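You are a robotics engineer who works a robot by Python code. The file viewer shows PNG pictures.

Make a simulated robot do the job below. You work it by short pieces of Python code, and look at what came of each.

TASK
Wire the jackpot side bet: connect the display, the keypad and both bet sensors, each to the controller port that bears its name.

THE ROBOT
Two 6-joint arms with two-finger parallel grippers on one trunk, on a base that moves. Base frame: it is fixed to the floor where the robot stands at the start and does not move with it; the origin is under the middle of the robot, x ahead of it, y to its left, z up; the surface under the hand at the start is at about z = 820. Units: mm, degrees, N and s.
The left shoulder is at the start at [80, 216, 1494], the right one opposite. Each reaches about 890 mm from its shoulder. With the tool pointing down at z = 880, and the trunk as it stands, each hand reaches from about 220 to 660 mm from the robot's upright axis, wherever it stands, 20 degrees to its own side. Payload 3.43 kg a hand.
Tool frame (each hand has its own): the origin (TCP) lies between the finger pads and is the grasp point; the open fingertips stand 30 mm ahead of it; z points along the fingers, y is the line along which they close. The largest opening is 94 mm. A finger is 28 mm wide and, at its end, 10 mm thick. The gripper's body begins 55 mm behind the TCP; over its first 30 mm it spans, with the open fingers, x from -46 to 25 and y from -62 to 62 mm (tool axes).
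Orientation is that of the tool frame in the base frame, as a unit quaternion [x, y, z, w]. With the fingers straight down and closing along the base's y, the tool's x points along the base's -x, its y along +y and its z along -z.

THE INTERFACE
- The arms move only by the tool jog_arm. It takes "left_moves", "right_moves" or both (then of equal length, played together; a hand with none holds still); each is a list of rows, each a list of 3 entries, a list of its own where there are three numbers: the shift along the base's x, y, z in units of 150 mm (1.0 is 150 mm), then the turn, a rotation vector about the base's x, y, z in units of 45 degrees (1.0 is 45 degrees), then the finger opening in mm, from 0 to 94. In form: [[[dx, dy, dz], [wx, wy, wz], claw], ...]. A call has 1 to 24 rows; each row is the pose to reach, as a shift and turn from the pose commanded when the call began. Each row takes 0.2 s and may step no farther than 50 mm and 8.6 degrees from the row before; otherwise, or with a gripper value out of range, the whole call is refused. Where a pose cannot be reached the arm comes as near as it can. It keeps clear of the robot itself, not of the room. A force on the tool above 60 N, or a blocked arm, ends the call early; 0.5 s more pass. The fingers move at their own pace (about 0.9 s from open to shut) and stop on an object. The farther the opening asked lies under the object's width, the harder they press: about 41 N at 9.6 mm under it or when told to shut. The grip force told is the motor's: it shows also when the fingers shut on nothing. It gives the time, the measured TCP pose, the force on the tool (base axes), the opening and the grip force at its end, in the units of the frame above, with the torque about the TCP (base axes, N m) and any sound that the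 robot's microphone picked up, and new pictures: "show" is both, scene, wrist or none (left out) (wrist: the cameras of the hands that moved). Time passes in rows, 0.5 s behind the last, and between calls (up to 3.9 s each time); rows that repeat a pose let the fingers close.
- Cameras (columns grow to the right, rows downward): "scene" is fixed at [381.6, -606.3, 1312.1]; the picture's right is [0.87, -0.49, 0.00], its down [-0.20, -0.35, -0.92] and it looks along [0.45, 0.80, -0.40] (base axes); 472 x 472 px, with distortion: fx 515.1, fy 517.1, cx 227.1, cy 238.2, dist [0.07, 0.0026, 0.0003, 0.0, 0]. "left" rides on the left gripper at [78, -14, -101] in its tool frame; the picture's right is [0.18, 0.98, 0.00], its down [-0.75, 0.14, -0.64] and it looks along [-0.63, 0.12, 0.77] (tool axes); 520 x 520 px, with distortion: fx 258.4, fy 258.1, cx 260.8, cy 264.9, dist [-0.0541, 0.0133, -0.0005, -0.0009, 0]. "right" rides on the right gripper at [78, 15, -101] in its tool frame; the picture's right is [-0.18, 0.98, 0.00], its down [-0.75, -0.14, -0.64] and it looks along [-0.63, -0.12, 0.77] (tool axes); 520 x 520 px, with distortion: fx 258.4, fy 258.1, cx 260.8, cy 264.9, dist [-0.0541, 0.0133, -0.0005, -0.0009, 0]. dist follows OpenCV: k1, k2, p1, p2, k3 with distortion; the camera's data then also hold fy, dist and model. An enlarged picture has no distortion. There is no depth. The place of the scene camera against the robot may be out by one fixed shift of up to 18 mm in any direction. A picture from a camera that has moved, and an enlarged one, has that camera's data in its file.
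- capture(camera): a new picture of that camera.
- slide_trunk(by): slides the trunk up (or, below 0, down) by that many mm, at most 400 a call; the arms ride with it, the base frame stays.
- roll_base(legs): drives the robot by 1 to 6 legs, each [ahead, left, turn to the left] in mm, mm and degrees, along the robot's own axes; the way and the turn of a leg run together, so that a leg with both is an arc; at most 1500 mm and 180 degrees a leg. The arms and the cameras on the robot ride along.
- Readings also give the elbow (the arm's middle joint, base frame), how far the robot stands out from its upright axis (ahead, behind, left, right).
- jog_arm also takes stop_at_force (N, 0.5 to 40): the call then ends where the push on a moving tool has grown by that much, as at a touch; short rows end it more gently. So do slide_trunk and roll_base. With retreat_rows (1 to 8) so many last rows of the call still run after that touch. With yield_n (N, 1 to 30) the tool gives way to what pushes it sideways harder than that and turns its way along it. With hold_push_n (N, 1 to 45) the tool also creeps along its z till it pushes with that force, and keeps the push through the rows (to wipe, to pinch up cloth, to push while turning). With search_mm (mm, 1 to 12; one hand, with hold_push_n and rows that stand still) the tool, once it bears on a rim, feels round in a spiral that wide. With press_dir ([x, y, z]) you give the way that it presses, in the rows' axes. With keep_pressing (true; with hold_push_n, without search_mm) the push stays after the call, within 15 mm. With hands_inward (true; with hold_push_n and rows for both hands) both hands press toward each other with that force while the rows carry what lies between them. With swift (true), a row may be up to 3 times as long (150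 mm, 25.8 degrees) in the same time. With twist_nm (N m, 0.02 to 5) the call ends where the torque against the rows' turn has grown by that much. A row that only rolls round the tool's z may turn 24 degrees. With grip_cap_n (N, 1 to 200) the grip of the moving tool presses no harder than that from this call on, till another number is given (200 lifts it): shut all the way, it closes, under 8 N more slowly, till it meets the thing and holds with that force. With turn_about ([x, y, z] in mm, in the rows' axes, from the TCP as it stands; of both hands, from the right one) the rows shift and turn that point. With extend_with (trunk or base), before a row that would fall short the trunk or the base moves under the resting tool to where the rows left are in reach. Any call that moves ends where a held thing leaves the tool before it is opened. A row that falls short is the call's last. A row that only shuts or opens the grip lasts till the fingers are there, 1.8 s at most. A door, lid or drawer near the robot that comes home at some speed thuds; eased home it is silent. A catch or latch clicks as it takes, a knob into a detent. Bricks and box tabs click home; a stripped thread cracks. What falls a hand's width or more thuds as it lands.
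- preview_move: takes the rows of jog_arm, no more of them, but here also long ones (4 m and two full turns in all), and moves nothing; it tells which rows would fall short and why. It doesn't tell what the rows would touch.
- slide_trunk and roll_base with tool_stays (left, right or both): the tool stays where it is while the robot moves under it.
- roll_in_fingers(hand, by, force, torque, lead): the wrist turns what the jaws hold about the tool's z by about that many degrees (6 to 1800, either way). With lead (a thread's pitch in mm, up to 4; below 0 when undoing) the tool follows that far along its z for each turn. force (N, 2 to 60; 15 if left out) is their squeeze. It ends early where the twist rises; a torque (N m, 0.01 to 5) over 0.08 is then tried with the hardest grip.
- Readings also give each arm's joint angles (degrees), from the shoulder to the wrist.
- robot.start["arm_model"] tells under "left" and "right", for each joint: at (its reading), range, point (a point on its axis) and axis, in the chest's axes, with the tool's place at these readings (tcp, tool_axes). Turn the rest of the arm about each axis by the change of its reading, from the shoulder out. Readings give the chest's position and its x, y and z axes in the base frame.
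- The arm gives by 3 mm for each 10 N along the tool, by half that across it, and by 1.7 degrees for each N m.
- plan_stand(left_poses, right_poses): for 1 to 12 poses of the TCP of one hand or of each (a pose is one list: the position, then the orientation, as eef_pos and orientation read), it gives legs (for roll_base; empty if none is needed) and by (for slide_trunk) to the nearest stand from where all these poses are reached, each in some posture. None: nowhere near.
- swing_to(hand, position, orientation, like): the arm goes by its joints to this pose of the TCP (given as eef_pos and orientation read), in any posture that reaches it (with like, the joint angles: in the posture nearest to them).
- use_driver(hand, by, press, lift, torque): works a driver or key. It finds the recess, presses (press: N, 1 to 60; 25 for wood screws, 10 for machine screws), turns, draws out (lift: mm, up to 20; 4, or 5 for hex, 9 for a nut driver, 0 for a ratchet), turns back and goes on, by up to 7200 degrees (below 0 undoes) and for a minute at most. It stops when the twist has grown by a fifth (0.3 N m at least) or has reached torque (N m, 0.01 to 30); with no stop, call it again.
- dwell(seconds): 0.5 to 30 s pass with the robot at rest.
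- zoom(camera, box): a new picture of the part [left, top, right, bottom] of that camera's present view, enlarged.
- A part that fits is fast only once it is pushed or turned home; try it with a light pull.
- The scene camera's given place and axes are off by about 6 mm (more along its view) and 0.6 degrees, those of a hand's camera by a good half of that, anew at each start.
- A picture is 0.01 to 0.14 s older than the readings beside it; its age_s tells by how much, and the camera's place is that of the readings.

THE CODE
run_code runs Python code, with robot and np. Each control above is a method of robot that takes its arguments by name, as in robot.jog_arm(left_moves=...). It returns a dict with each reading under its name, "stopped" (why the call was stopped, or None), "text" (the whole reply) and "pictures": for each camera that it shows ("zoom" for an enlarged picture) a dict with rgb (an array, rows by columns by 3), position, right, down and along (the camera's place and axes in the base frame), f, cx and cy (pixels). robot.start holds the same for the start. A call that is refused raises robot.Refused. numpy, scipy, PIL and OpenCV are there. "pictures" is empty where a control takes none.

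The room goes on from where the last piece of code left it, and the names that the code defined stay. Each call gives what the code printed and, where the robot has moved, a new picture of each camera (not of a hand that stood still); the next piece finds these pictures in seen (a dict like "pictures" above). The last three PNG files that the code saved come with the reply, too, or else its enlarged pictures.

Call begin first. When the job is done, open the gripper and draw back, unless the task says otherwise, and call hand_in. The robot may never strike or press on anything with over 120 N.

Request:
begin()

```text
The code runs in /workdir/runs/start0.
clock: 0.0
left_eef_pos: [579.0, 322.1, 1068.2]
left_orientation: [0.0, 1.0, 0.0, 0.0]
left_wrist_force: [-0.4, -1.0, 0.2]
left_torque: [-0.03, 0.01, -0.04]
left_gripper_width: 94.0
left_grip_force: 0.0
left_joint angles: [12.1, 27.7, 0.0, 84.1, 0.0, -111.8, -12.1]
left_elbow: [278.7, 257.1, 1189.5]
right_eef_pos: [629.5, -151.9, 1123.9]
right_orientation: [0.0, 1.0, 0.001, 0.001]
right_wrist_force: [-0.7, -0.3, 0.7]
right_torque: [0.01, 0.03, -0.01]
right_gripper_width: 93.9
right_grip_force: 0.1
right_joint angles: [-6.6, 37.5, 0.0, 77.6, 0.0, -115.0, 6.6]
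right_elbow: [324.7, -185.7, 1228.2]
trunk travel left (down, up): [-825.0, 15.0]
robot x, y, heading: [4.1, 1.0, -0.1]
stands out: [676.0, 332.0, 384.0, 304.0]
chest position: [0.6, 0.4, 1494.5]
chest axes: [[1.0, 0.0, -0.0003], [0.0, 1.0, 0.0], [0.0003, 0.0, 1.0]]
at 0 s; pictures: scene, right, left
```

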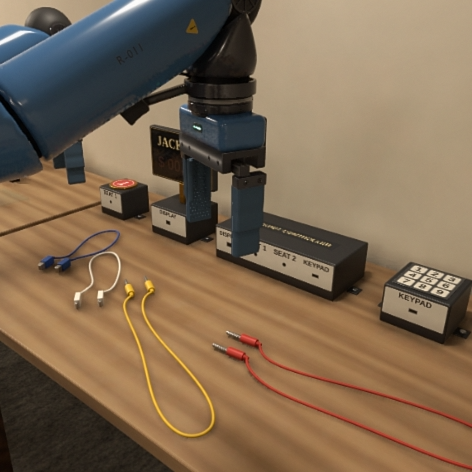

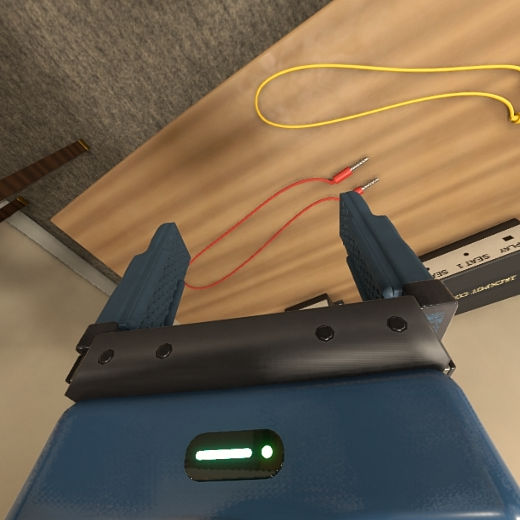

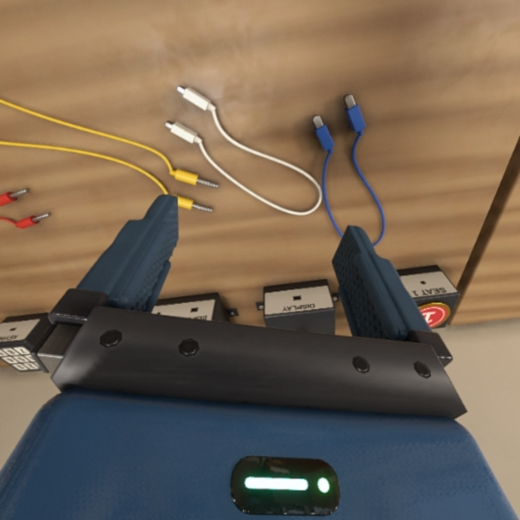

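```python
import numpy as np, cv2, json
from PIL import Image
s=robot.start
print({k:(v if k not in('pictures',) else list(v.keys())) for k,v in s.items()})
for c,p in s['pictures'].items():
    print(c,{k:v for k,v in p.items() if k!='rgb'})
z=robot.zoom(camera='scene',box=[80,110,240,270])
z=robot.zoom(camera='scene',box=[210,180,370,340])
z=robot.zoom(camera='scene',box=[350,230,472,352])
print({k:v for k,v in z['pictures']['zoom'].items() if k!='rgb'}, z['pictures']['zoom']['rgb'].shape)
```

```text
{'stopped': None, 'text': 'clock: 0.0\nleft_eef_pos: [579.0, 322.1, 1068.2]\nleft_orientation: [0.0, 1.0, 0.0, 0.0]\nleft_wrist_force: [-0.4, -1.0, 0.2]\nleft_torque: [-0.03, 0.01, -0.04]\nleft_gripper_width: 94.0\nleft_grip_force: 0.0\nleft_joint angles: [12.1, 27.7, 0.0, 84.1, 0.0, -111.8, -12.1]\nleft_elbow: [278.7, 257.1, 1189.5]\nright_eef_pos: [629.5, -151.9, 1123.9]\nright_orientation: [0.0, 1.0, 0.001, 0.001]\nright_wrist_force: [-0.7, -0.3, 0.7]\nright_torque: [0.01, 0.03, -0.01]\nright_gripper_width: 93.9\nright_grip_force: 0.1\nright_joint angles: [-6.6, 37.5, 0.0, 77.6, 0.0, -115.0, 6.6]\nright_elbow: [324.7, -185.7, 1228.2]\ntrunk travel left (down, up): [-825.0, 15.0]\nrobot x, y, heading: [4.1, 1.0, -0.1]\nstands out: [676.0, 332.0, 384.0, 304.0]\nchest position: [0.6, 0.4, 1494.5]\nchest axes: [[1.0, 0.0, -0.0003], [0.0, 1.0, 0.0], [0.0003, 0.0, 1.0]]', 'clock': 0.0, 'left_eef_pos': [579.0, 322.1, 1068.2], 'left_orientation': [0.0, 1.0, 0.0, 0.0], 'left_wrist_force': [-0.4, -1.0, 0.2], 'left_torque': [-0.03, 0.01, -0.04], 'left_gripper_width': 94.0, 'left_grip_force': 0.0, 'left_joint angles': [12.1, 27.7, 0.0, 84.1, 0.0, -111.8, -12.1], 'left_elbow': [278.7, 257.1, 1189.5], 'right_eef_pos': [629.5, -151.9, 1123.9], 'right_orientation': [0.0, 1.0, 0.001,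 0.001], 'right_wrist_force': [-0.7, -0.3, 0.7], 'right_torque': [0.01, 0.03, -0.01], 'right_gripper_width': 93.9, 'right_grip_force': 0.1, 'right_joint angles': [-6.6, 37.5, 0.0, 77.6, 0.0, -115.0, 6.6], 'right_elbow': [324.7, -185.7, 1228.2], 'trunk travel left (down, up)': [-825.0, 15.0], 'robot x, y, heading': [4.1, 1.0, -0.1], 'stands out': [676.0, 332.0, 384.0, 304.0], 'chest position': [0.6, 0.4, 1494.5], 'chest axes': [[1.0, 0.0, -0.0003], [0.0, 1.0, 0.0], [0.0003, 0.0, 1.0]], 'pictures': ['scene', 'right', 'left'], 'arm_model': {'left': {'at': [12.08, 27.7, 0.0, 84.13, 0.0, -111.83, -12.08], 'range': [[-107.0, 107.0], [-66.0, 124.0], [0.0, 0.0], [2.0, 147.0], [-164.0, 164.0], [-115.0, 115.0], [-172.0, 172.0]], 'point': [[79.5, 215.6, 102.1], [79.6, 215.6, 0.2], [129.0, 226.2, -96.0], [276.4, 257.7, -303.4], [382.1, 280.3, -300.0], [578.1, 322.3, -219.6], [578.1, 322.3, -289.6]], 'axis': [[-0.0003, 0.0, 1.0], [0.2093, -0.9778, 0.0], [0.0, 0.0, 0.0], [0.2093, -0.9778, 0.0], [-0.9076, -0.1943, -0.3721], [0.2094, -0.9778, 0.0], [-0.0003, -0.0001, 1.0]], 'slides': [False, False, False, False, False, False, False], 'tcp': [578.2, 322.3, -424.6], 'tool_axes': [[-1.0, -0.0001, -0.0003], [-0.0001, 1.0, 0.0001], [0.0003, 0.0001, -1.0]]}, 'right': {'at': [-6.59, 37.46, 0.0, 77.58, 0.0, -115.05, 6.58], 'range': [[-107.0, 107.0], [-66.0, 124.0], [0.0, 0.0], [2.0, 147.0], [-164.0, 164.0], [-115.0, 115.0], [-172.0, 172.0]], 'point': [[79.5, -215.7, 102.1], [79.6, -215.7, 0.2], [145.3, -208.1, -86.1], [327.8, -187.0, -264.9], [434.8, -174.7, -255.4], [629.2, -152.2, -163.9], [629.2, -152.2, -233.9]], 'axis': [[0.0003, 0.0, -1.0], [0.1147, -0.9934, 0.0], [0.0, 0.0, 0.0], [0.1147, -0.9934, 0.0], [0.8999, 0.1039, 0.4236], [0.1147, -0.9934, 0.0001], [0.0002, 0.0, -1.0]], 'slides':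 [False, False, False, False, False, False, False], 'tcp': [629.2, -152.2, -368.9], 'tool_axes': [[-1.0, 0.0, -0.0002], [0.0, 1.0, 0.0], [0.0002, 0.0, -1.0]]}}}
scene {'position': array([ 381.6, -606.3, 1312.1]), 'right': array([ 0.8718, -0.4899,  0.    ]), 'down': array([-0.1972, -0.3508, -0.9154]), 'along': array([ 0.4485,  0.798 , -0.4025]), 'f': 515.1, 'cx': 227.1, 'cy': 238.2, 'fy': 517.1, 'dist': array([0.07  , 0.0026, 0.0003, 0.    , 0.    ]), 'model': 'radial', 'age_s': 0.089}
right {'position': array([ 554.5, -138.3, 1225.8]), 'right': array([ 1.849e-01,  9.828e-01, -8.000e-04]), 'down': array([ 0.7536, -0.1412,  0.642 ]), 'along': array([ 0.6309, -0.1193, -0.7667]), 'f': 258.4, 'cx': 260.8, 'cy': 264.9, 'fy': 258.1, 'dist': array([-0.0541,  0.0133, -0.0005, -0.0009,  0.    ]), 'model': 'radial', 'age_s': 0.049}
left {'position': array([ 501.5,  307.9, 1168.9]), 'right': array([-1.860e-01,  9.826e-01,  2.000e-04]), 'down': array([0.7534, 0.1425, 0.642 ]), 'along': array([ 0.6307,  0.1194, -0.7668]), 'f': 258.4, 'cx': 260.8, 'cy': 264.9, 'fy': 258.1, 'dist': array([-0.0541,  0.0133, -0.0005, -0.0009,  0.    ]), 'model': 'radial', 'age_s': 0.023}
{'position': array([ 381.6, -606.3, 1312.1]), 'right': array([ 0.8718, -0.4899,  0.    ]), 'down': array([-0.1972, -0.3508, -0.9154]), 'along': array([ 0.4485,  0.798 , -0.4025]), 'f': 2014.5, 'cx': -474.2, 'cy': 31.8, 'age_s': 0.089} (472, 472, 3)
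at 0 s; pictures: 002_zoom.png, 003_zoom.png, 004_zoom.png
```

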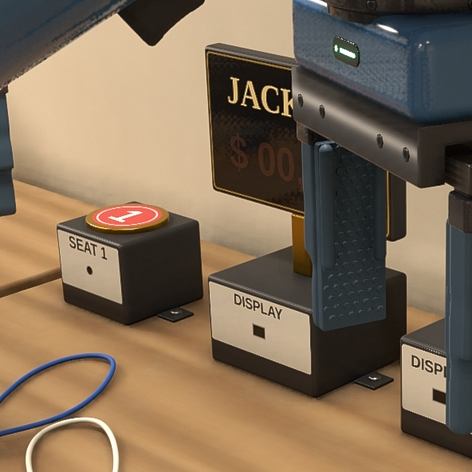

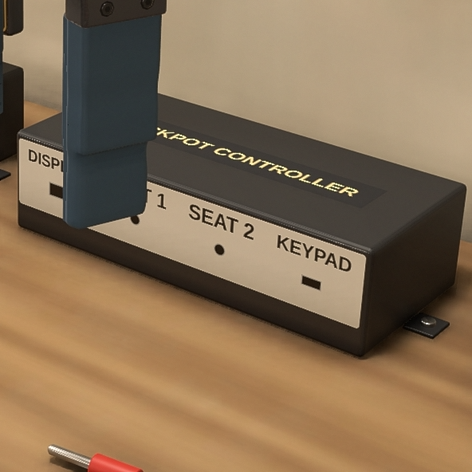

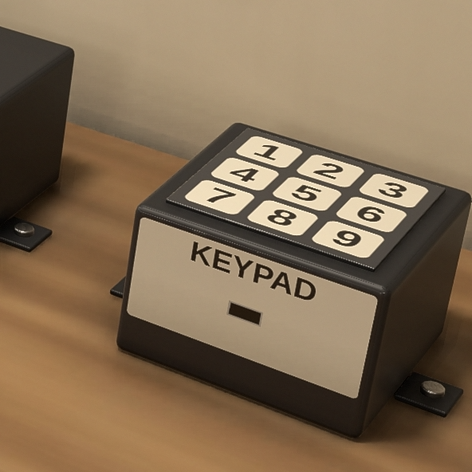

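```python
from scipy.spatial.transform import Rotation as Rot
np.set_printoptions(precision=2,suppress=True,linewidth=160)
def ray(p,u,v):
    fy=p.get('fy',p['f'])
    K=np.array([[p['f'],0,p['cx']],[0,fy,p['cy']],[0,0,1.]])
    if 'dist' in p:
        q=cv2.undistortPointsIter(np.array([[[u,v]]],float),K,np.array(p['dist'],float),None,None,(3,50,1e-9))[0,0]
    else:
        q=np.array([(u-p['cx'])/p['f'],(v-p['cy'])/fy])
    d=np.array(p['along'])+q[0]*np.array(p['right'])+q[1]*np.array(p['down'])
    return np.array(p['position'],float),d/np.linalg.norm(d)
def onz(p,u,v,z=820):
    o,d=ray(p,u,v); return o+d*(z-o[2])/d[2]
def proj(p,X):
    X=np.atleast_2d(np.array(X,float))-np.array(p['position'])
    M=np.array([p['right'],p['down'],p['along']],float)
    c=X@np.linalg.inv(M)
    fy=p.get('fy',p['f'])
    K=np.array([[p['f'],0,p['cx']],[0,fy,p['cy']],[0,0,1.]])
    uv,_=cv2.projectPoints(c.reshape(-1,1,3),np.zeros(3),np.zeros(3),K,np.array(p.get('dist',np.zeros(5)),float))
    return uv.reshape(-1,2).squeeze()
def tri(obs):
    A=np.zeros((3,3));b=np.zeros(3);rs=[]
    for p,u,v in obs:
        o,d=ray(p,u,v);M=np.eye(3)-np.outer(d,d);A+=M;b+=M@o;rs.append((o,M))
    X=np.linalg.solve(A,b)
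    return X,[round(float(np.linalg.norm(M@(X-o))),2) for o,M in rs]
P0=robot.start['pictures']
S=P0['scene'];L=P0['left'];R=P0['right']
for n,uv in dict(seat1_bl=(102,212),seat1_br=(124,220),disp_bl=(152,232),disp_br=(187,245),c_bl=(217,256),c_br=(332,301),c_back=(365,278),k_bl=(380,319),k_br=(444,343),red1=(226,332),red2=(213,345),y1=(127,281),y2=(147,281),w1=(77,307),w2=(100,305),b1=(39,268),b2=(56,269),edge1=(0,334),edge2=(180,470)).items():
    print(n,onz(S,*uv))
print('left')
for n,uv in dict(w1=(178,89),w2=(166,124),b1=(316,116),b2=(349,95),y1=(219,186),y2=(214,210),r1=(29,190),r2=(50,214),disp=(263,286),disp2=(327,279)).items():
    print(n,onz(L,*uv))
print('right')
for n,uv in dict(r1=(368,158),r2=(379,179),corner=(50,218),edge=(332,0),yl=(257,100),rl=(188,280)).items():
    print(n,onz(R,*uv))
```

```text
seat1_bl [723.6  683.94 820.  ]
seat1_br [755.53 600.28 820.  ]
disp_bl [788.75 491.58 820.  ]
disp_br [830.42 380.81 820.  ]
c_bl [863.06 295.72 820.  ]
c_br [958.34  22.9  820.  ]
c_back [1074.67   60.91  820.  ]
k_bl [991.49 -64.52 820.  ]
k_br [1029.75 -165.04  820.  ]
red1 [737.55  30.81 820.  ]
red2 [701.46   9.2  820.  ]
y1 [652.71 283.12 820.  ]
y2 [687.25 263.51 820.  ]
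w1 [541.65 233.69 820.  ]
w2 [579.56 219.87 820.  ]
b1 [513.5  427.42 820.  ]
b2 [542.78 405.49 820.  ]
edge1 [411.11 211.86 820.  ]
edge2 [ 554.08 -187.2   820.  ]
left
w1 [548.76 220.93 820.  ]
w2 [588.56 206.26 820.  ]
b1 [546.39 384.12 820.  ]
b2 [517.75 414.89 820.  ]
y1 [656.86 277.44 820.  ]
y2 [695.93 273.33 820.  ]
r1 [711.18   3.22 820.  ]
r2 [748.03  21.6  820.  ]
disp [838.9  376.01 820.  ]
disp2 [799.22 489.18 820.  ]
right
r1 [707.55   0.81 820.  ]
r2 [744.96  20.88 820.  ]
corner [ 707.57 -559.46  820.  ]
edge [519.47 -49.87 820.  ]
yl [ 601.45 -152.56  820.  ]
rl [ 901.37 -364.11  820.  ]
at 0 s; pictures: none, as the robot has not moved
```

```python
ST=dict(robot.start)
def upd(r):
    for k,v in r.items():
        if k not in('pictures',): ST[k]=v
    return r
def pose(h):
    return np.array(ST[h+'_eef_pos'],float),Rot.from_quat(ST[h+'_orientation'])
GR={'left':94,'right':94}
TH=np.radians(19.9)
def setT(th):
    global TH,U,V,W,TM
    TH=th;U=np.array([np.cos(th),np.sin(th),0]);V=np.array([-np.sin(th),np.cos(th),0]);W=np.array([0,0,1.]);TM=np.array([U,V,W])
setT(TH)
def T(X): return np.array(X,float)@TM.T
def B(u,v=None,z=None):
    if v is None: return np.array(u,float)@TM
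    return np.array([u,v,z],float)@TM
RD=Rot.from_quat([0,1,0,0])
def ori(yaw=0,tilt=0,roll=0):
    # yaw relative to table u (deg), tilt: fingers lean forward from straight down, roll about the horizontal heading axis
    return Rot.from_euler('z',np.degrees(TH)+yaw,degrees=True)*Rot.from_euler('x',roll,degrees=True)*Rot.from_euler('y',-tilt,degrees=True)*RD
def mkrows(dp,dr,g,n):
    return [[list(map(float,dp*(i+1)/n/150)),list(map(float,np.degrees(dr)*(i+1)/n/45)),float(g)] for i in range(n)]
def brief(h=None):
    for hh in ([h] if h else ['left','right']):
        p,R=pose(hh)
        e=(Rot.from_euler('z',-TH)*R*RD.inv()).as_euler('ZXY',degrees=True)
        print(hh,'T',T(p),'yaw/tilt/roll',np.array([e[0],-e[2],e[1]]),'F',T(ST[hh+'_wrist_force']),'w',ST[hh+'_gripper_width'],'gf',ST[hh+'_grip_force'],'J',ST[hh+'_joint angles'],'stop',ST['stopped'])
def go(h,p=None,R=None,g=None,step=35,astep=7,show=None,hold=0,check=True,**kw):
    p0,R0=pose(h)
    if g is not None: GR[h]=g
    dp=np.zeros(3) if p is None else np.array(p,float)-p0
    dr=np.zeros(3) if R is None else (R*R0.inv()).as_rotvec()
    n=int(max(1,np.ceil(np.linalg.norm(dp)/step),np.ceil(np.degrees(np.linalg.norm(dr))/astep)))
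    if n+hold>24:
        f=0.5
        r=go(h,p0+dp*f,Rot.from_rotvec(dr*f)*R0,None,step,astep,None,0,check,**kw)
        if r['stopped']: return r
        return go(h,p0+dp,Rot.from_rotvec(dr)*R0,None,step,astep,show,hold,check,**kw)
    rows=mkrows(dp,dr,GR[h],n); rows+= [rows[-1]]*hold
    a={h+'_moves':rows}
    if check and (np.linalg.norm(dp)>15 or np.linalg.norm(dr)>0.1):
        pv=robot.preview_move(**a)
        global PV; PV=pv
        if 'short' in pv['text'] and 'no row' not in pv['text'].lower() and 'none' not in pv['text'].lower():
            print('PREVIEW:',pv['text']); raise RuntimeError('falls short')
    if show: a['show']=show
    r=upd(robot.jog_arm(**a,**kw))
    if r['stopped']: print('STOPPED',r['stopped'])
    return r
pv=robot.preview_move(right_moves=[[[0,0,0],[0,0,0.1],94]]);print(pv)
pv=robot.preview_move(right_moves=[[[3,0,0],[0,0,0.1],94]]);print(pv)
pv=robot.preview_move(right_moves=[[[-0.5,-0.5,-0.5],[0,0,-3.3],94]]);print(pv)
```

```text
{'stopped': None, 'text': 'every row is in reach', 'every row is in reach': '', 'pictures': {}}
{'stopped': None, 'text': 'right hand would fall short: row 1 (row 1: the arm is stretched; short by 340.0 mm and 3.0 degrees; no clear posture reaches the last pose from here; it does with the base 450.0 mm ahead and 0.0 to the left; with extend_with the robot looks for a place from which the rows are in reach)', 'right hand would fall short': 'row 1 (row 1: the arm is stretched; short by 340.0 mm and 3.0 degrees; no clear posture reaches the last pose from here; it does with the base 450.0 mm ahead and 0.0 to the left; with extend_with the robot looks for a place from which the rows are in reach)', 'pictures': {}}
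{'stopped': None, 'text': 'every row is in reach', 'every row is in reach': '', 'pictures': {}}
at 0 s; pictures: scene
```

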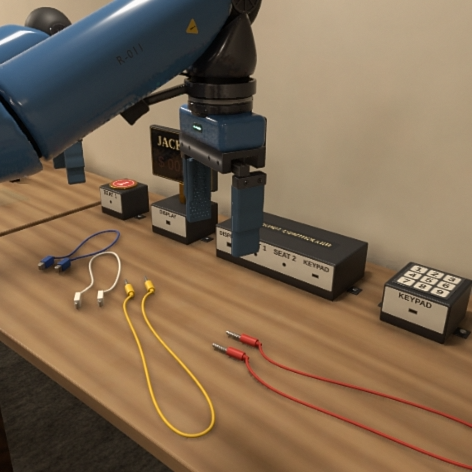

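```python
def go(h,p=None,R=None,g=None,step=35,astep=7,show=None,hold=0,check=True,**kw):
    global PV
    p0,R0=pose(h)
    if g is not None: GR[h]=g
    dp=np.zeros(3) if p is None else np.array(p,float)-p0
    dr=np.zeros(3) if R is None else (R*R0.inv()).as_rotvec()
    n=int(max(1,np.ceil(np.linalg.norm(dp)/step),np.ceil(np.degrees(np.linalg.norm(dr))/astep)))
    if n+hold>24:
        f=0.5
        r=go(h,p0+dp*f,Rot.from_rotvec(dr*f)*R0,None,step,astep,None,0,check,**kw)
        if r['stopped']: return r
        return go(h,p0+dp,Rot.from_rotvec(dr)*R0,None,step,astep,show,hold,check,**kw)
    rows=mkrows(dp,dr,GR[h],n); rows+= [rows[-1]]*hold
    a={h+'_moves':rows}
    if check and (np.linalg.norm(dp)>15 or np.linalg.norm(dr)>0.1):
        PV=robot.preview_move(**a)
        if 'every row is in reach' not in PV['text']:
            print('PREVIEW:',PV['text']); raise RuntimeError('falls short')
    if show: a['show']=show
    r=upd(robot.jog_arm(**a,**kw))
    if r['stopped']: print('STOPPED',r['stopped'])
    return r
r=go('right',[480,-220,1070],ori(-150))
brief()
```

```text
PREVIEW: right hand would fall short: row 2, 3, 4, 5, 6, 7, 8, 9, 10, 11, 12, 13, 14, 15, 16, 17, 18, 19 (row 2: joint 5 at its end (1 is at the shoulder); short by 10.0 mm and 7.0 degrees; no clear posture reaches the last pose from here; it does with the base -71.0 mm ahead and 71.0 to the left; it does with the tool turned by [11.0, -10.0, 0.0] degrees about the base axes; with extend_with the robot looks for a place from which the rows are in reach)
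Traceback (most recent call last):
  File "code4", line 24, in <module>
    r=go('right',[480,-220,1070],ori(-150))
  File "code4", line 19, in go
    print('PREVIEW:',PV['text']); raise RuntimeError('falls short')
                                  ^^^^^^^^^^^^^^^^^^^^^^^^^^^^^^^^^
RuntimeError: falls short
at 0 s; pictures: scene
```

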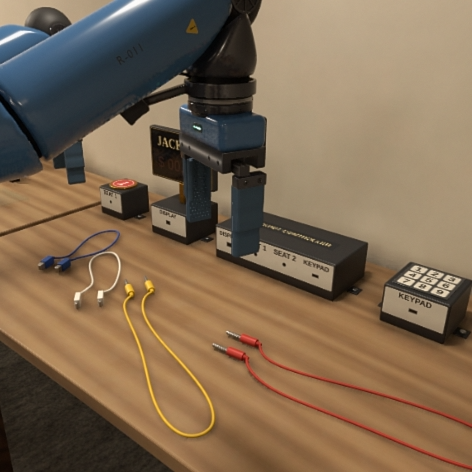

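```python
r=go('right',[590,-180,1020])
r=go('right',[470,-250,960],ori(-160))
brief()
```

```text
left T [ 654.35  105.68 1067.9 ] yaw/tilt/roll [-19.9  -0.    0. ] F [ 0.57 -1.06  0.1 ] w 94.0 gf 0.0 J [12.1, 27.7, 0.0, 84.0, 0.0, -111.7, -12.1] stop None
right T [ 358.76 -394.15  960.1 ] yaw/tilt/roll [-160.28   -0.32    0.12] F [ 0.01  0.32 -0.5 ] w 93.9 gf 0.0 J [5.0, 5.8, 0.0, 95.9, 0.2, -101.6, 135.4] stop None
at 7 s; pictures: scene, right
```

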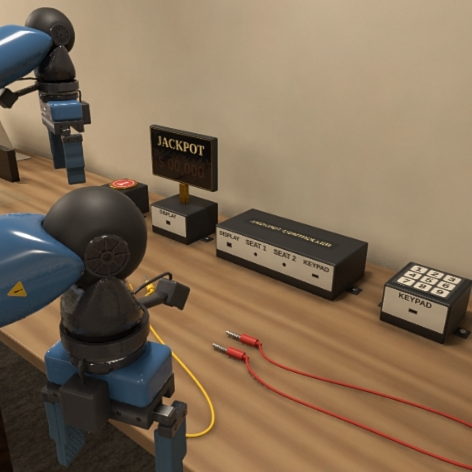

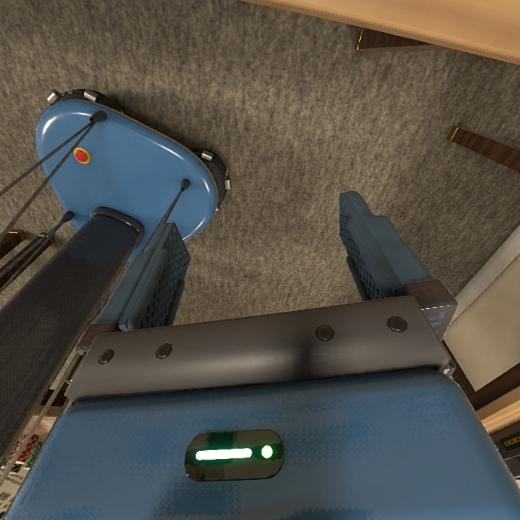

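```python
Rr=seen['right']
for n,uv,z in [('wheelL',(50,95),80),('wheelL2',(92,92),80),('wheelR',(210,153),80),('wheelR2',(229,185),80),('stayL',(100,117),200),('stayR',(186,183),200),('colfront',(118,210),200),('leg',(360,40),0),('leg2',(453,134),0),('edge',(250,0),820),('edge2',(519,60),820)]:
    X=onz(Rr,*uv,z);print(n,X,T(X))
Image.fromarray(Rr['rgb']).resize((1040,1040),Image.LANCZOS).save('a.png')
z=robot.zoom(camera='scene',box=[205,195,355,315]);Zc=z['pictures']['zoom'];Image.fromarray(Zc['rgb']).save('b.png')
z=robot.zoom(camera='scene',box=[0,110,100,210]);Image.fromarray(z['pictures']['zoom']['rgb']).save('c.png')
```

```text
wheelL [124.13 352.71  80.  ] [236.77 289.4   80.  ]
wheelL2 [198.84 229.32  80.  ] [265.02 147.94  80.  ]
wheelR [ 202.38 -184.38   80.  ] [ 127.53 -242.25   80.  ]
wheelR2 [ 124.49 -296.98   80.  ] [  15.97 -321.62   80.  ]
stayL [183.9  145.02 200.  ] [222.28  73.77 200.  ]
stayR [ 110.15 -152.98  200.  ] [  51.5  -181.34  200.  ]
colfront [-113.05   38.4   200.  ] [-93.23  74.59 200.  ]
leg [ 733.45 -461.91    0.  ] [ 532.43 -683.98    0.  ]
leg2 [ 704.81 -966.11    0.  ] [  333.88 -1148.33     0.  ]
edge [ 564.38 -189.72  820.  ] [ 466.1 -370.5  820. ]
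edge2 [ 637.17 -381.32  820.  ] [ 469.33 -575.43  820.  ]
at 7 s; pictures: a.png, b.png, c.png
```

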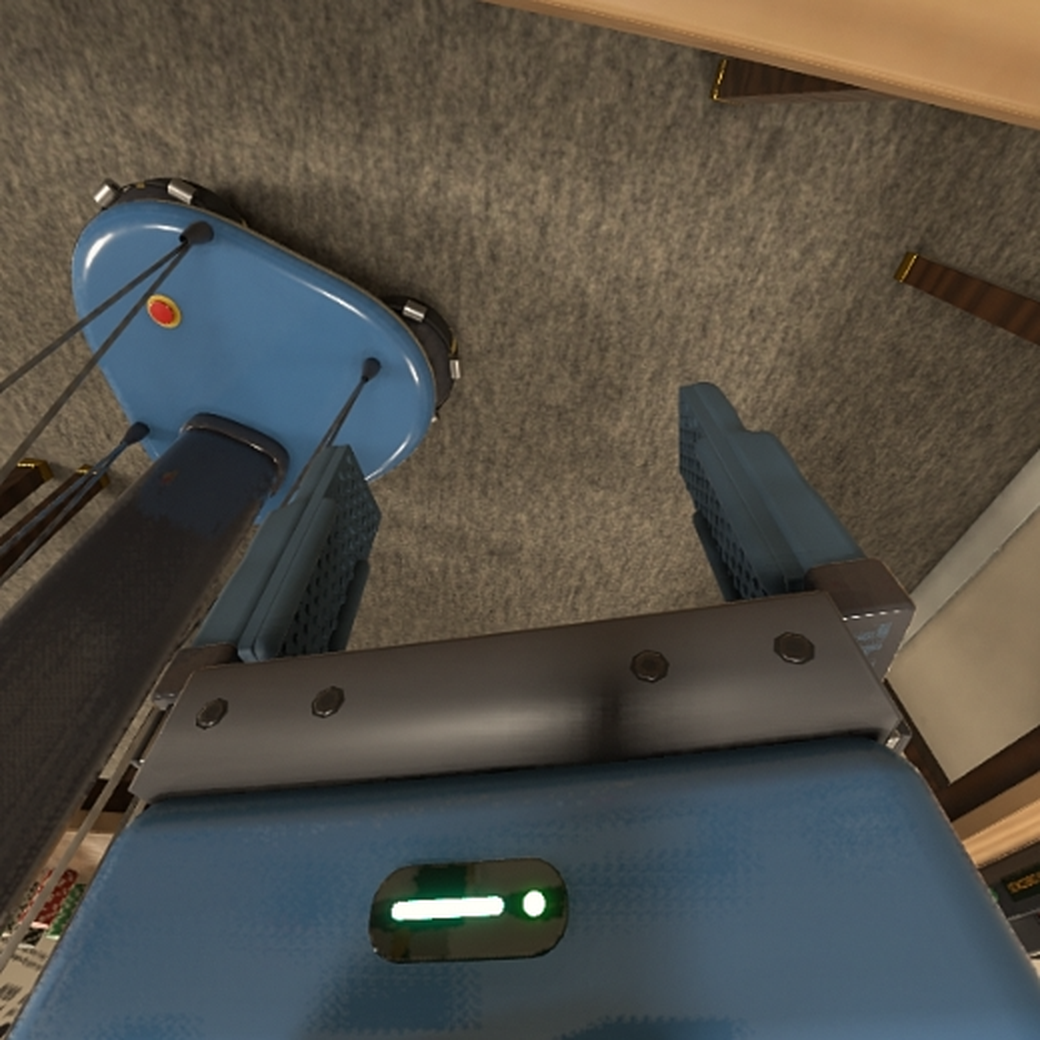

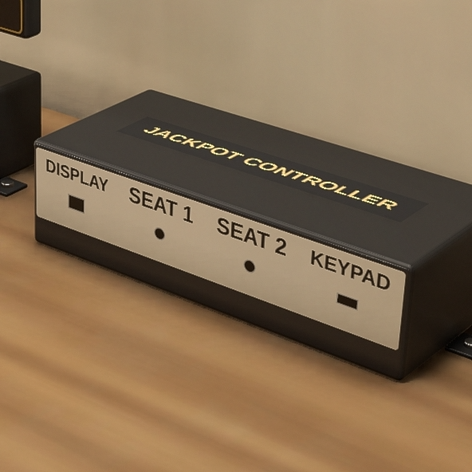

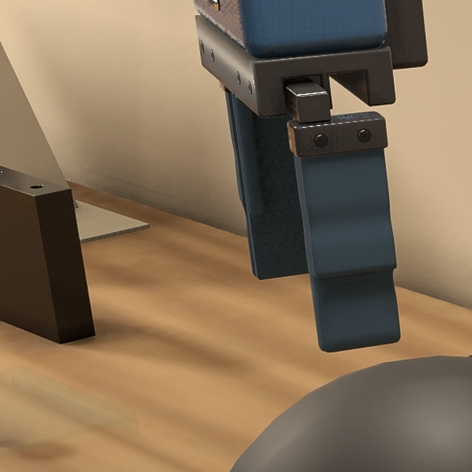

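```python
r=go('right',[520,-250,1020],ori(-20))
r=go('left',[520,260,1030])
r=upd(robot.roll_base(legs=[[0,0,19.9]]))
print(r['text'])
r=upd(robot.roll_base(legs=[[130,-200,0]]))
print(r['text'])
brief()
```

```text
clock: 14.2
left_eef_pos: [400.3, 420.4, 1031.4]
left_orientation: [-0.173, 0.985, -0.001, 0.0]
left_wrist_force: [0.5, 0.1, -0.5]
left_torque: [0.0, -0.01, 0.02]
left_gripper_width: 94.0
left_grip_force: 0.1
left_joint angles: [5.9, 15.4, 0.0, 96.1, 0.0, -111.5, -5.9]
left_elbow: [123.0, 287.9, 1155.0]
right_eef_pos: [575.5, -60.4, 1020.0]
right_orientation: [-0.174, 0.985, -0.002, 0.002]
right_wrist_force: [0.0, 0.5, 0.3]
right_torque: [-0.02, 0.01, 0.03]
right_gripper_width: 93.9
right_grip_force: 0.2
right_joint angles: [4.5, 14.9, 0.0, 94.9, -0.2, -109.4, -4.8]
right_elbow: [270.4, -140.0, 1151.2]
trunk travel left (down, up): [-825.0, 15.0]
robot x, y, heading: [1.7, -1.9, 19.4]
stands out: [566.0, 372.0, 358.0, 359.0]
chest position: [0.8, -0.4, 1493.6]
chest axes: [[0.941, 0.3385, -0.0004], [-0.3385, 0.941, 0.0007], [0.0006, -0.0005, 1.0]]
clock: 16.7
left_eef_pos: [591.9, 275.4, 1031.9]
left_orientation: [-0.173, 0.985, 0.0, -0.001]
left_wrist_force: [0.9, 0.2, -0.6]
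left_torque: [0.01, 0.03, -0.02]
left_gripper_width: 94.0
left_grip_force: 0.1
left_joint angles: [5.9, 15.4, 0.0, 96.1, 0.0, -111.5, -5.9]
left_elbow: [314.1, 144.8, 1153.2]
right_eef_pos: [767.5, -206.2, 1019.4]
right_orientation: [-0.174, 0.985, -0.001, 0.004]
right_wrist_force: [0.1, -0.5, -0.5]
right_torque: [0.0, -0.02, -0.01]
right_gripper_width: 93.9
right_grip_force: 0.1
right_joint angles: [4.5, 14.9, 0.0, 94.9, -0.2, -109.4, -4.8]
right_elbow: [465.1, -286.6, 1153.0]
trunk travel left (down, up): [-825.0, 15.0]
robot x, y, heading: [195.5, -144.0, 19.8]
stands out: [567.0, 369.0, 348.0, 346.0]
chest position: [194.0, -146.0, 1494.3]
chest axes: [[0.9406, 0.3395, -0.0011], [-0.3395, 0.9406, 0.0009], [0.0013, -0.0005, 1.0]]
left T [ 650.3    57.48 1031.9 ] yaw/tilt/roll [ 0.02 -0.11  0.02] F [ 0.91 -0.12 -0.6 ] w 94.0 gf 0.1 J [5.9, 15.4, 0.0, 96.1, 0.0, -111.5, -5.9] stop None
right T [ 651.48 -455.13 1019.4 ] yaw/tilt/roll [ 0.14  0.43 -0.19] F [-0.08 -0.5  -0.5 ] w 93.9 gf 0.1 J [4.5, 14.9, 0.0, 94.9, -0.2, -109.4, -4.8] stop None
at 17 s; pictures: scene, right, left
```

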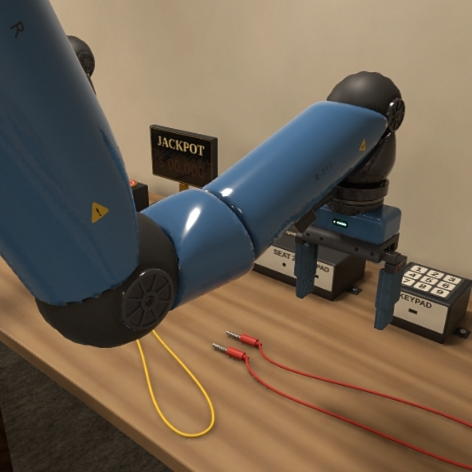

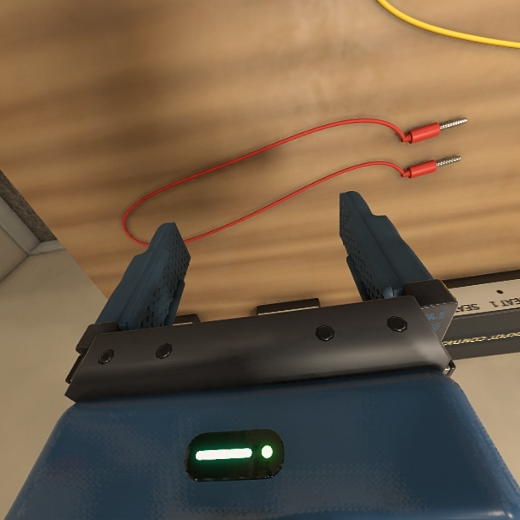

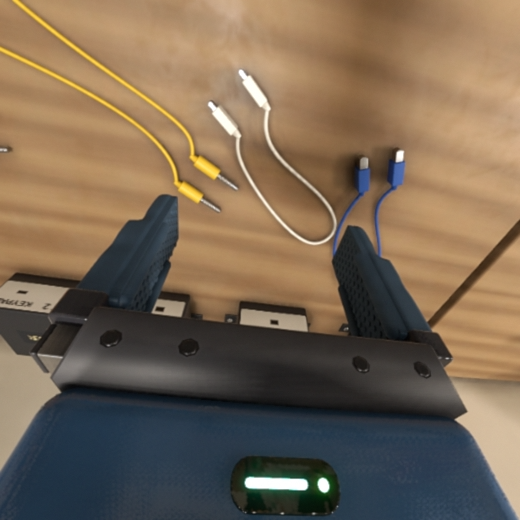

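```python
def save(p,name,rot=True,scale=2):
    im=Image.fromarray(p['rgb'])
    if scale!=1: im=im.resize((im.width*scale,im.height*scale),Image.LANCZOS)
    if rot: im=im.rotate(180)
    im.save(name)
def cap(c):
    return robot.capture(camera=c)['pictures'][c]
r=go('right',B(760,-520,1010),ori(0,45))
r=go('left',B(760,130,1040),ori(0,40))
upd(robot.dwell(seconds=1))
brief()
R1=cap('right');L1=cap('left')
save(R1,'a.png',False);save(L1,'b.png',False)
```

```text
left T [ 758.29  131.65 1040.1 ] yaw/tilt/roll [-0.01 39.91  0.13] F [ 0.38 -0.14  0.1 ] w 94.0 gf 0.1 J [15.8, 12.7, 0.0, 92.6, 10.9, -66.7, -16.7] stop None
right T [ 759.27 -517.86 1010.6 ] yaw/tilt/roll [ 0.34 44.82  0.13] F [-0.31  0.32 -0.5 ] w 93.9 gf 0.1 J [14.0, 9.7, 0.0, 89.4, 12.2, -55.7, -17.1] stop None
at 21 s; pictures: scene, right, left, a.png, b.png
```

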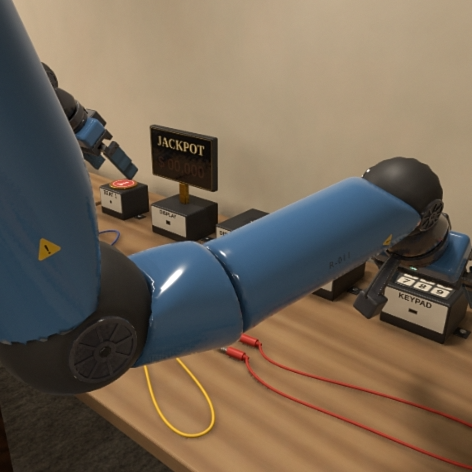

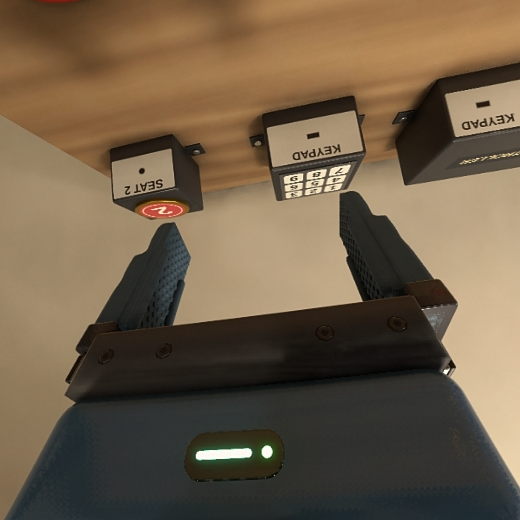

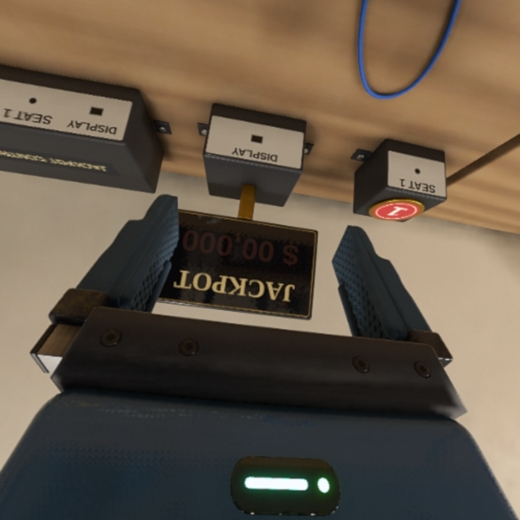

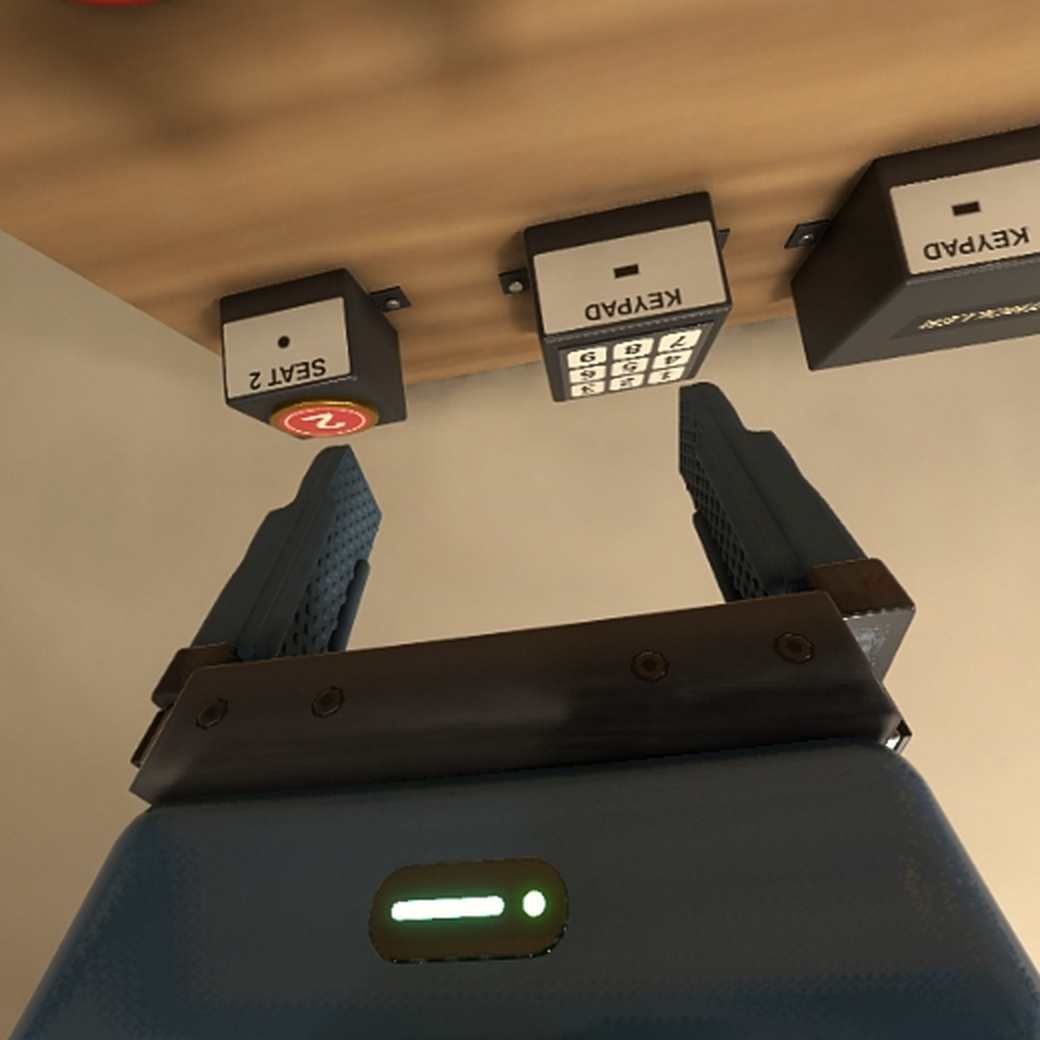

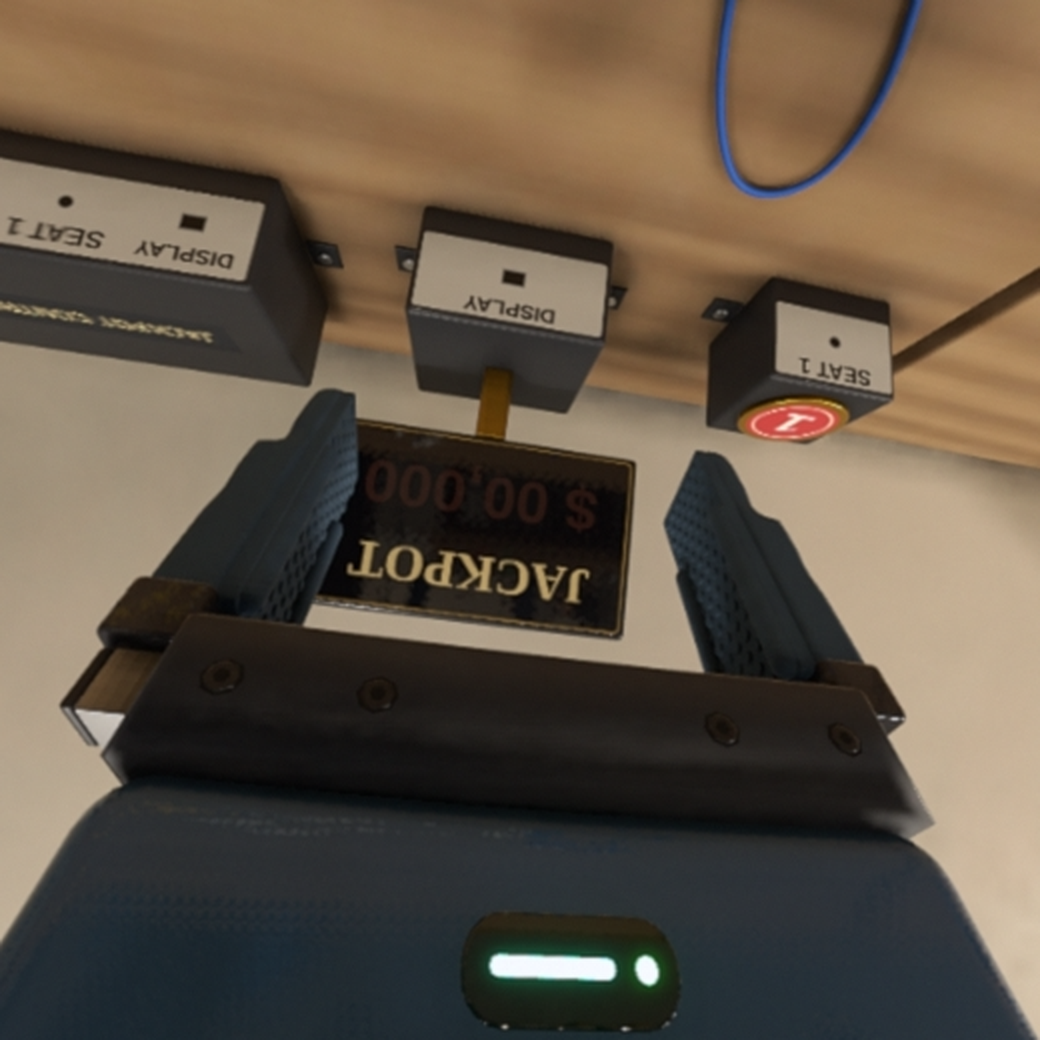

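```python
def zm(c,u,v,s=87):
    n=472 if c=='scene' else 520
    l=int(round(min(max(u-s/2,0),n-s)));t=int(round(min(max(v-s/2,0),n-s)))
    return robot.zoom(camera=c,box=[l,t,l+s,t+s])['pictures']['zoom']
def mosaic(ps,name='a.png',cols=2):
    ims=[p['rgb'] if isinstance(p,dict) else p for p in ps]
    h=max(i.shape[0] for i in ims);w=max(i.shape[1] for i in ims)
    rows=(len(ims)+cols-1)//cols
    M=np.zeros((rows*h,cols*w,3),np.uint8)
    for k,i in enumerate(ims): M[k//cols*h:k//cols*h+i.shape[0],k%cols*w:k%cols*w+i.shape[1]]=i
    Image.fromarray(M).save(name)
Z1=[zm('right',142,171),zm('right',313,135),zm('right',483,104),zm('left',97,111),zm('left',257,139),zm('left',417,171)]
mosaic(Z1,'a.png',3)
for n,uv in dict(s2r=(220,297),s2l=(346,268),kr=(525,227),kl=(710,191),cr=(876,158),cr2=(1039,126)).items():
    print(n,T(onz(R1,uv[0]/2-.25,uv[1]/2-.25)))
for n,uv in dict(c=(0,131),cl=(279,179),dr=(426,206),dl=(613,240),s1r=(773,278),s1l=(889,301)).items():
    print(n,T(onz(L1,uv[0]/2-.25,uv[1]/2-.25)))
def onu(p,u,v,uu):
    o,d=ray(p,u,v);o=T(o);d=T(d);return o+d*(uu-o[0])/d[0]
for n,uv in dict(s2=(142,171),k=(313,135),ck=(483,104)).items(): print(n,onu(R1,*uv,912))
for n,uv in dict(cs1=(32.5,100.5),cd=(97,111),d=(257,139),s1=(417,171)).items(): print(n,onu(L1,*uv,912))
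```

```text
s2r [ 918.51 -710.98  820.  ]
s2l [ 918.49 -623.7   820.  ]
kr [ 916.22 -510.02  820.  ]
kl [ 916.5 -401.7  820. ]
cr [ 914.65 -309.56  820.  ]
cr2 [ 914.21 -223.57  820.  ]
c [ 919.75 -183.78  820.  ]
cl [916.41 -22.29 820.  ]
dr [915.77  66.95 820.  ]
dl [912.14 185.97 820.  ]
s1r [913.93 298.78 820.  ]
s1l [909.91 384.76 820.  ]
s2 [ 912.  -664.6  864.3]
k [ 912.   -457.01  861.99]
ck [ 912.   -272.02  860.9 ]
cs1 [ 912.   -130.37  863.77]
cd [912.   -59.63 862.9 ]
d [912.   127.09 861.74]
s1 [912.   343.04 859.87]
at 21 s; pictures: a.png
```

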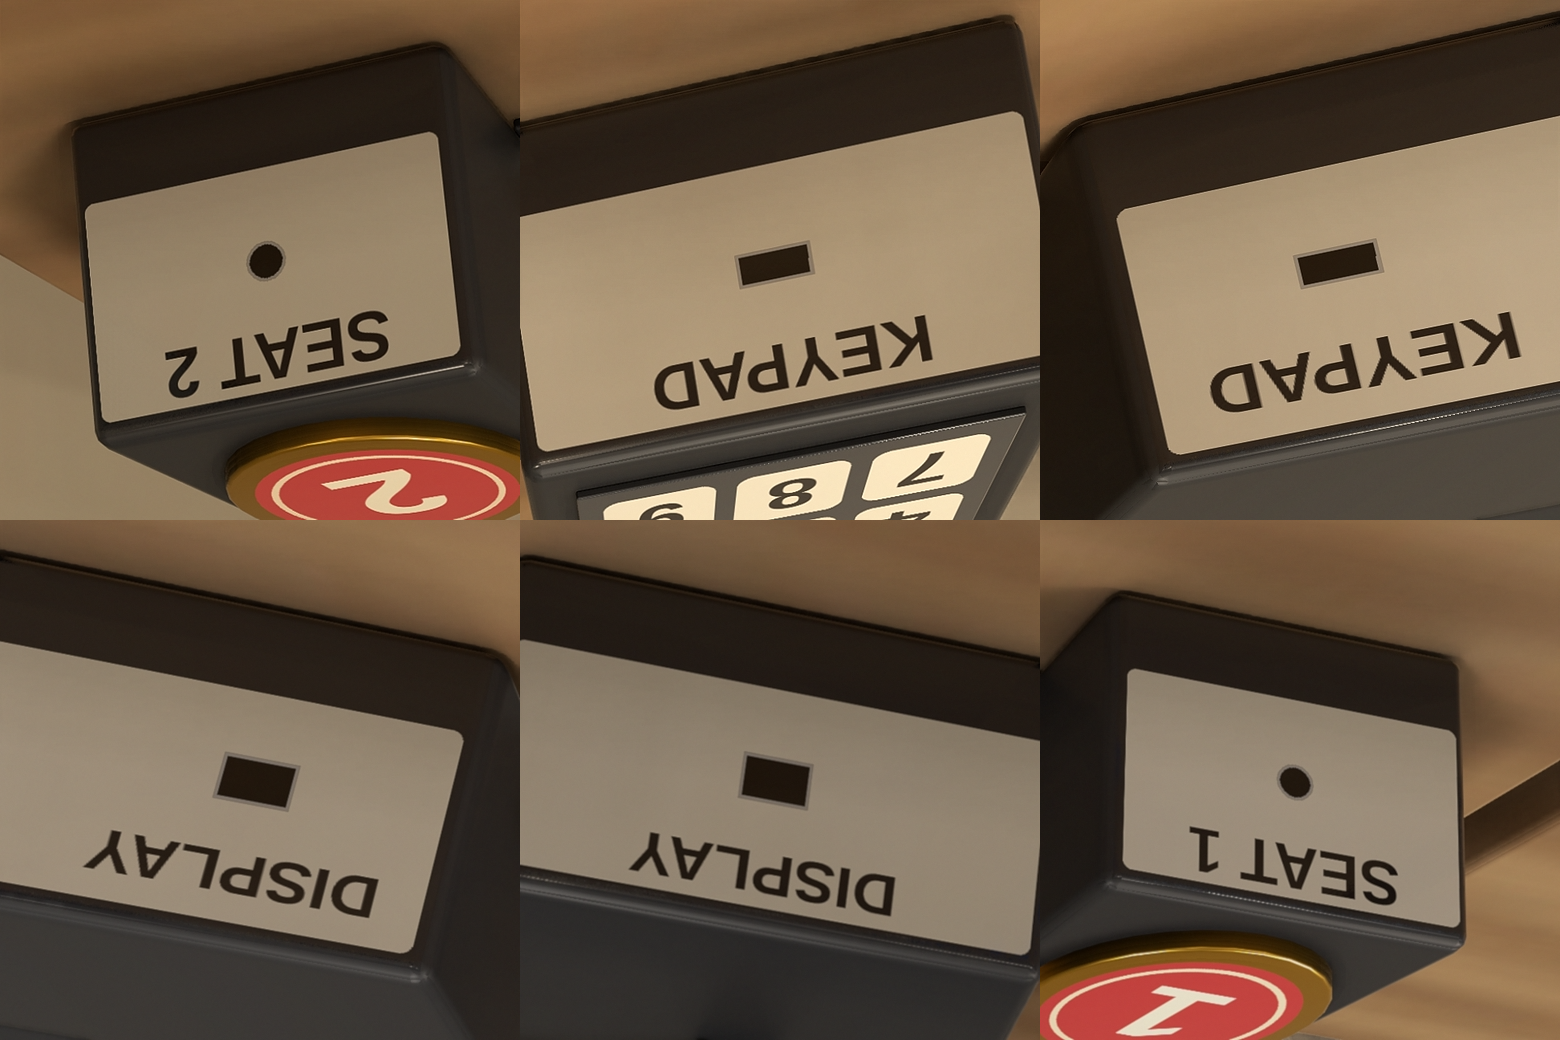

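```python
r=go('right',B(740,-260,960),ori(0,0))
r=go('left',B(690,110,960),ori(0,0))
upd(robot.dwell(seconds=1))
brief()
R2=cap('right');L2=cap('left')
```

```text
left T [692.59 108.22 960.3 ] yaw/tilt/roll [-0.2   0.27  0.19] F [-0.4  -0.81  0.1 ] w 94.0 gf 0.1 J [11.1, 21.8, 0.0, 74.0, -0.1, -95.5, -11.1] stop None
right T [ 737.51 -261.55  960.6 ] yaw/tilt/roll [-0.09  0.24 -0.62] F [0.27 0.75 0.6 ] w 93.9 gf 0.1 J [-16.7, 33.9, 0.0, 54.0, -0.6, -87.8, 16.8] stop None
at 27 s; pictures: scene, right, left
```

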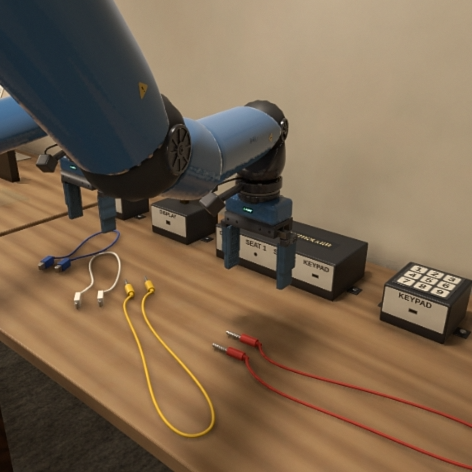

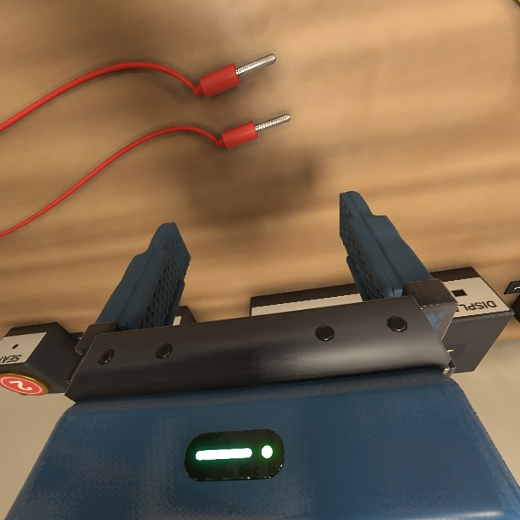

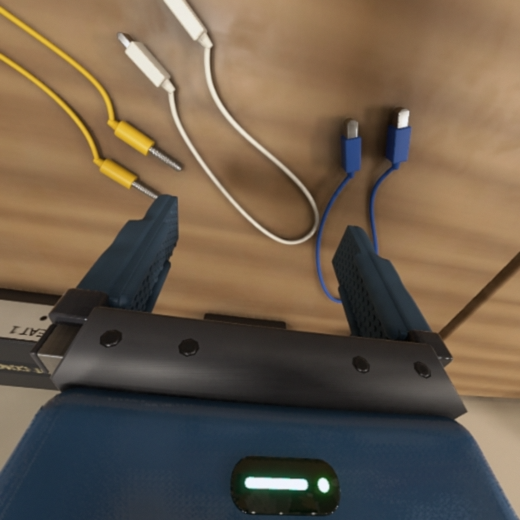

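```python
Z2=[zm('right',240,100,110),zm('left',375,145,100),zm('left',165,50,110),zm('left',135,160,110)]
mosaic(Z2,'a.png',2)
Z3=[zm('scene',55,262,79),zm('scene',92,290,79),zm('scene',138,290,79),zm('scene',236,345,79)]
mosaic(Z3,'b.png',2)
```

```text
at 27 s; pictures: a.png, b.png
```

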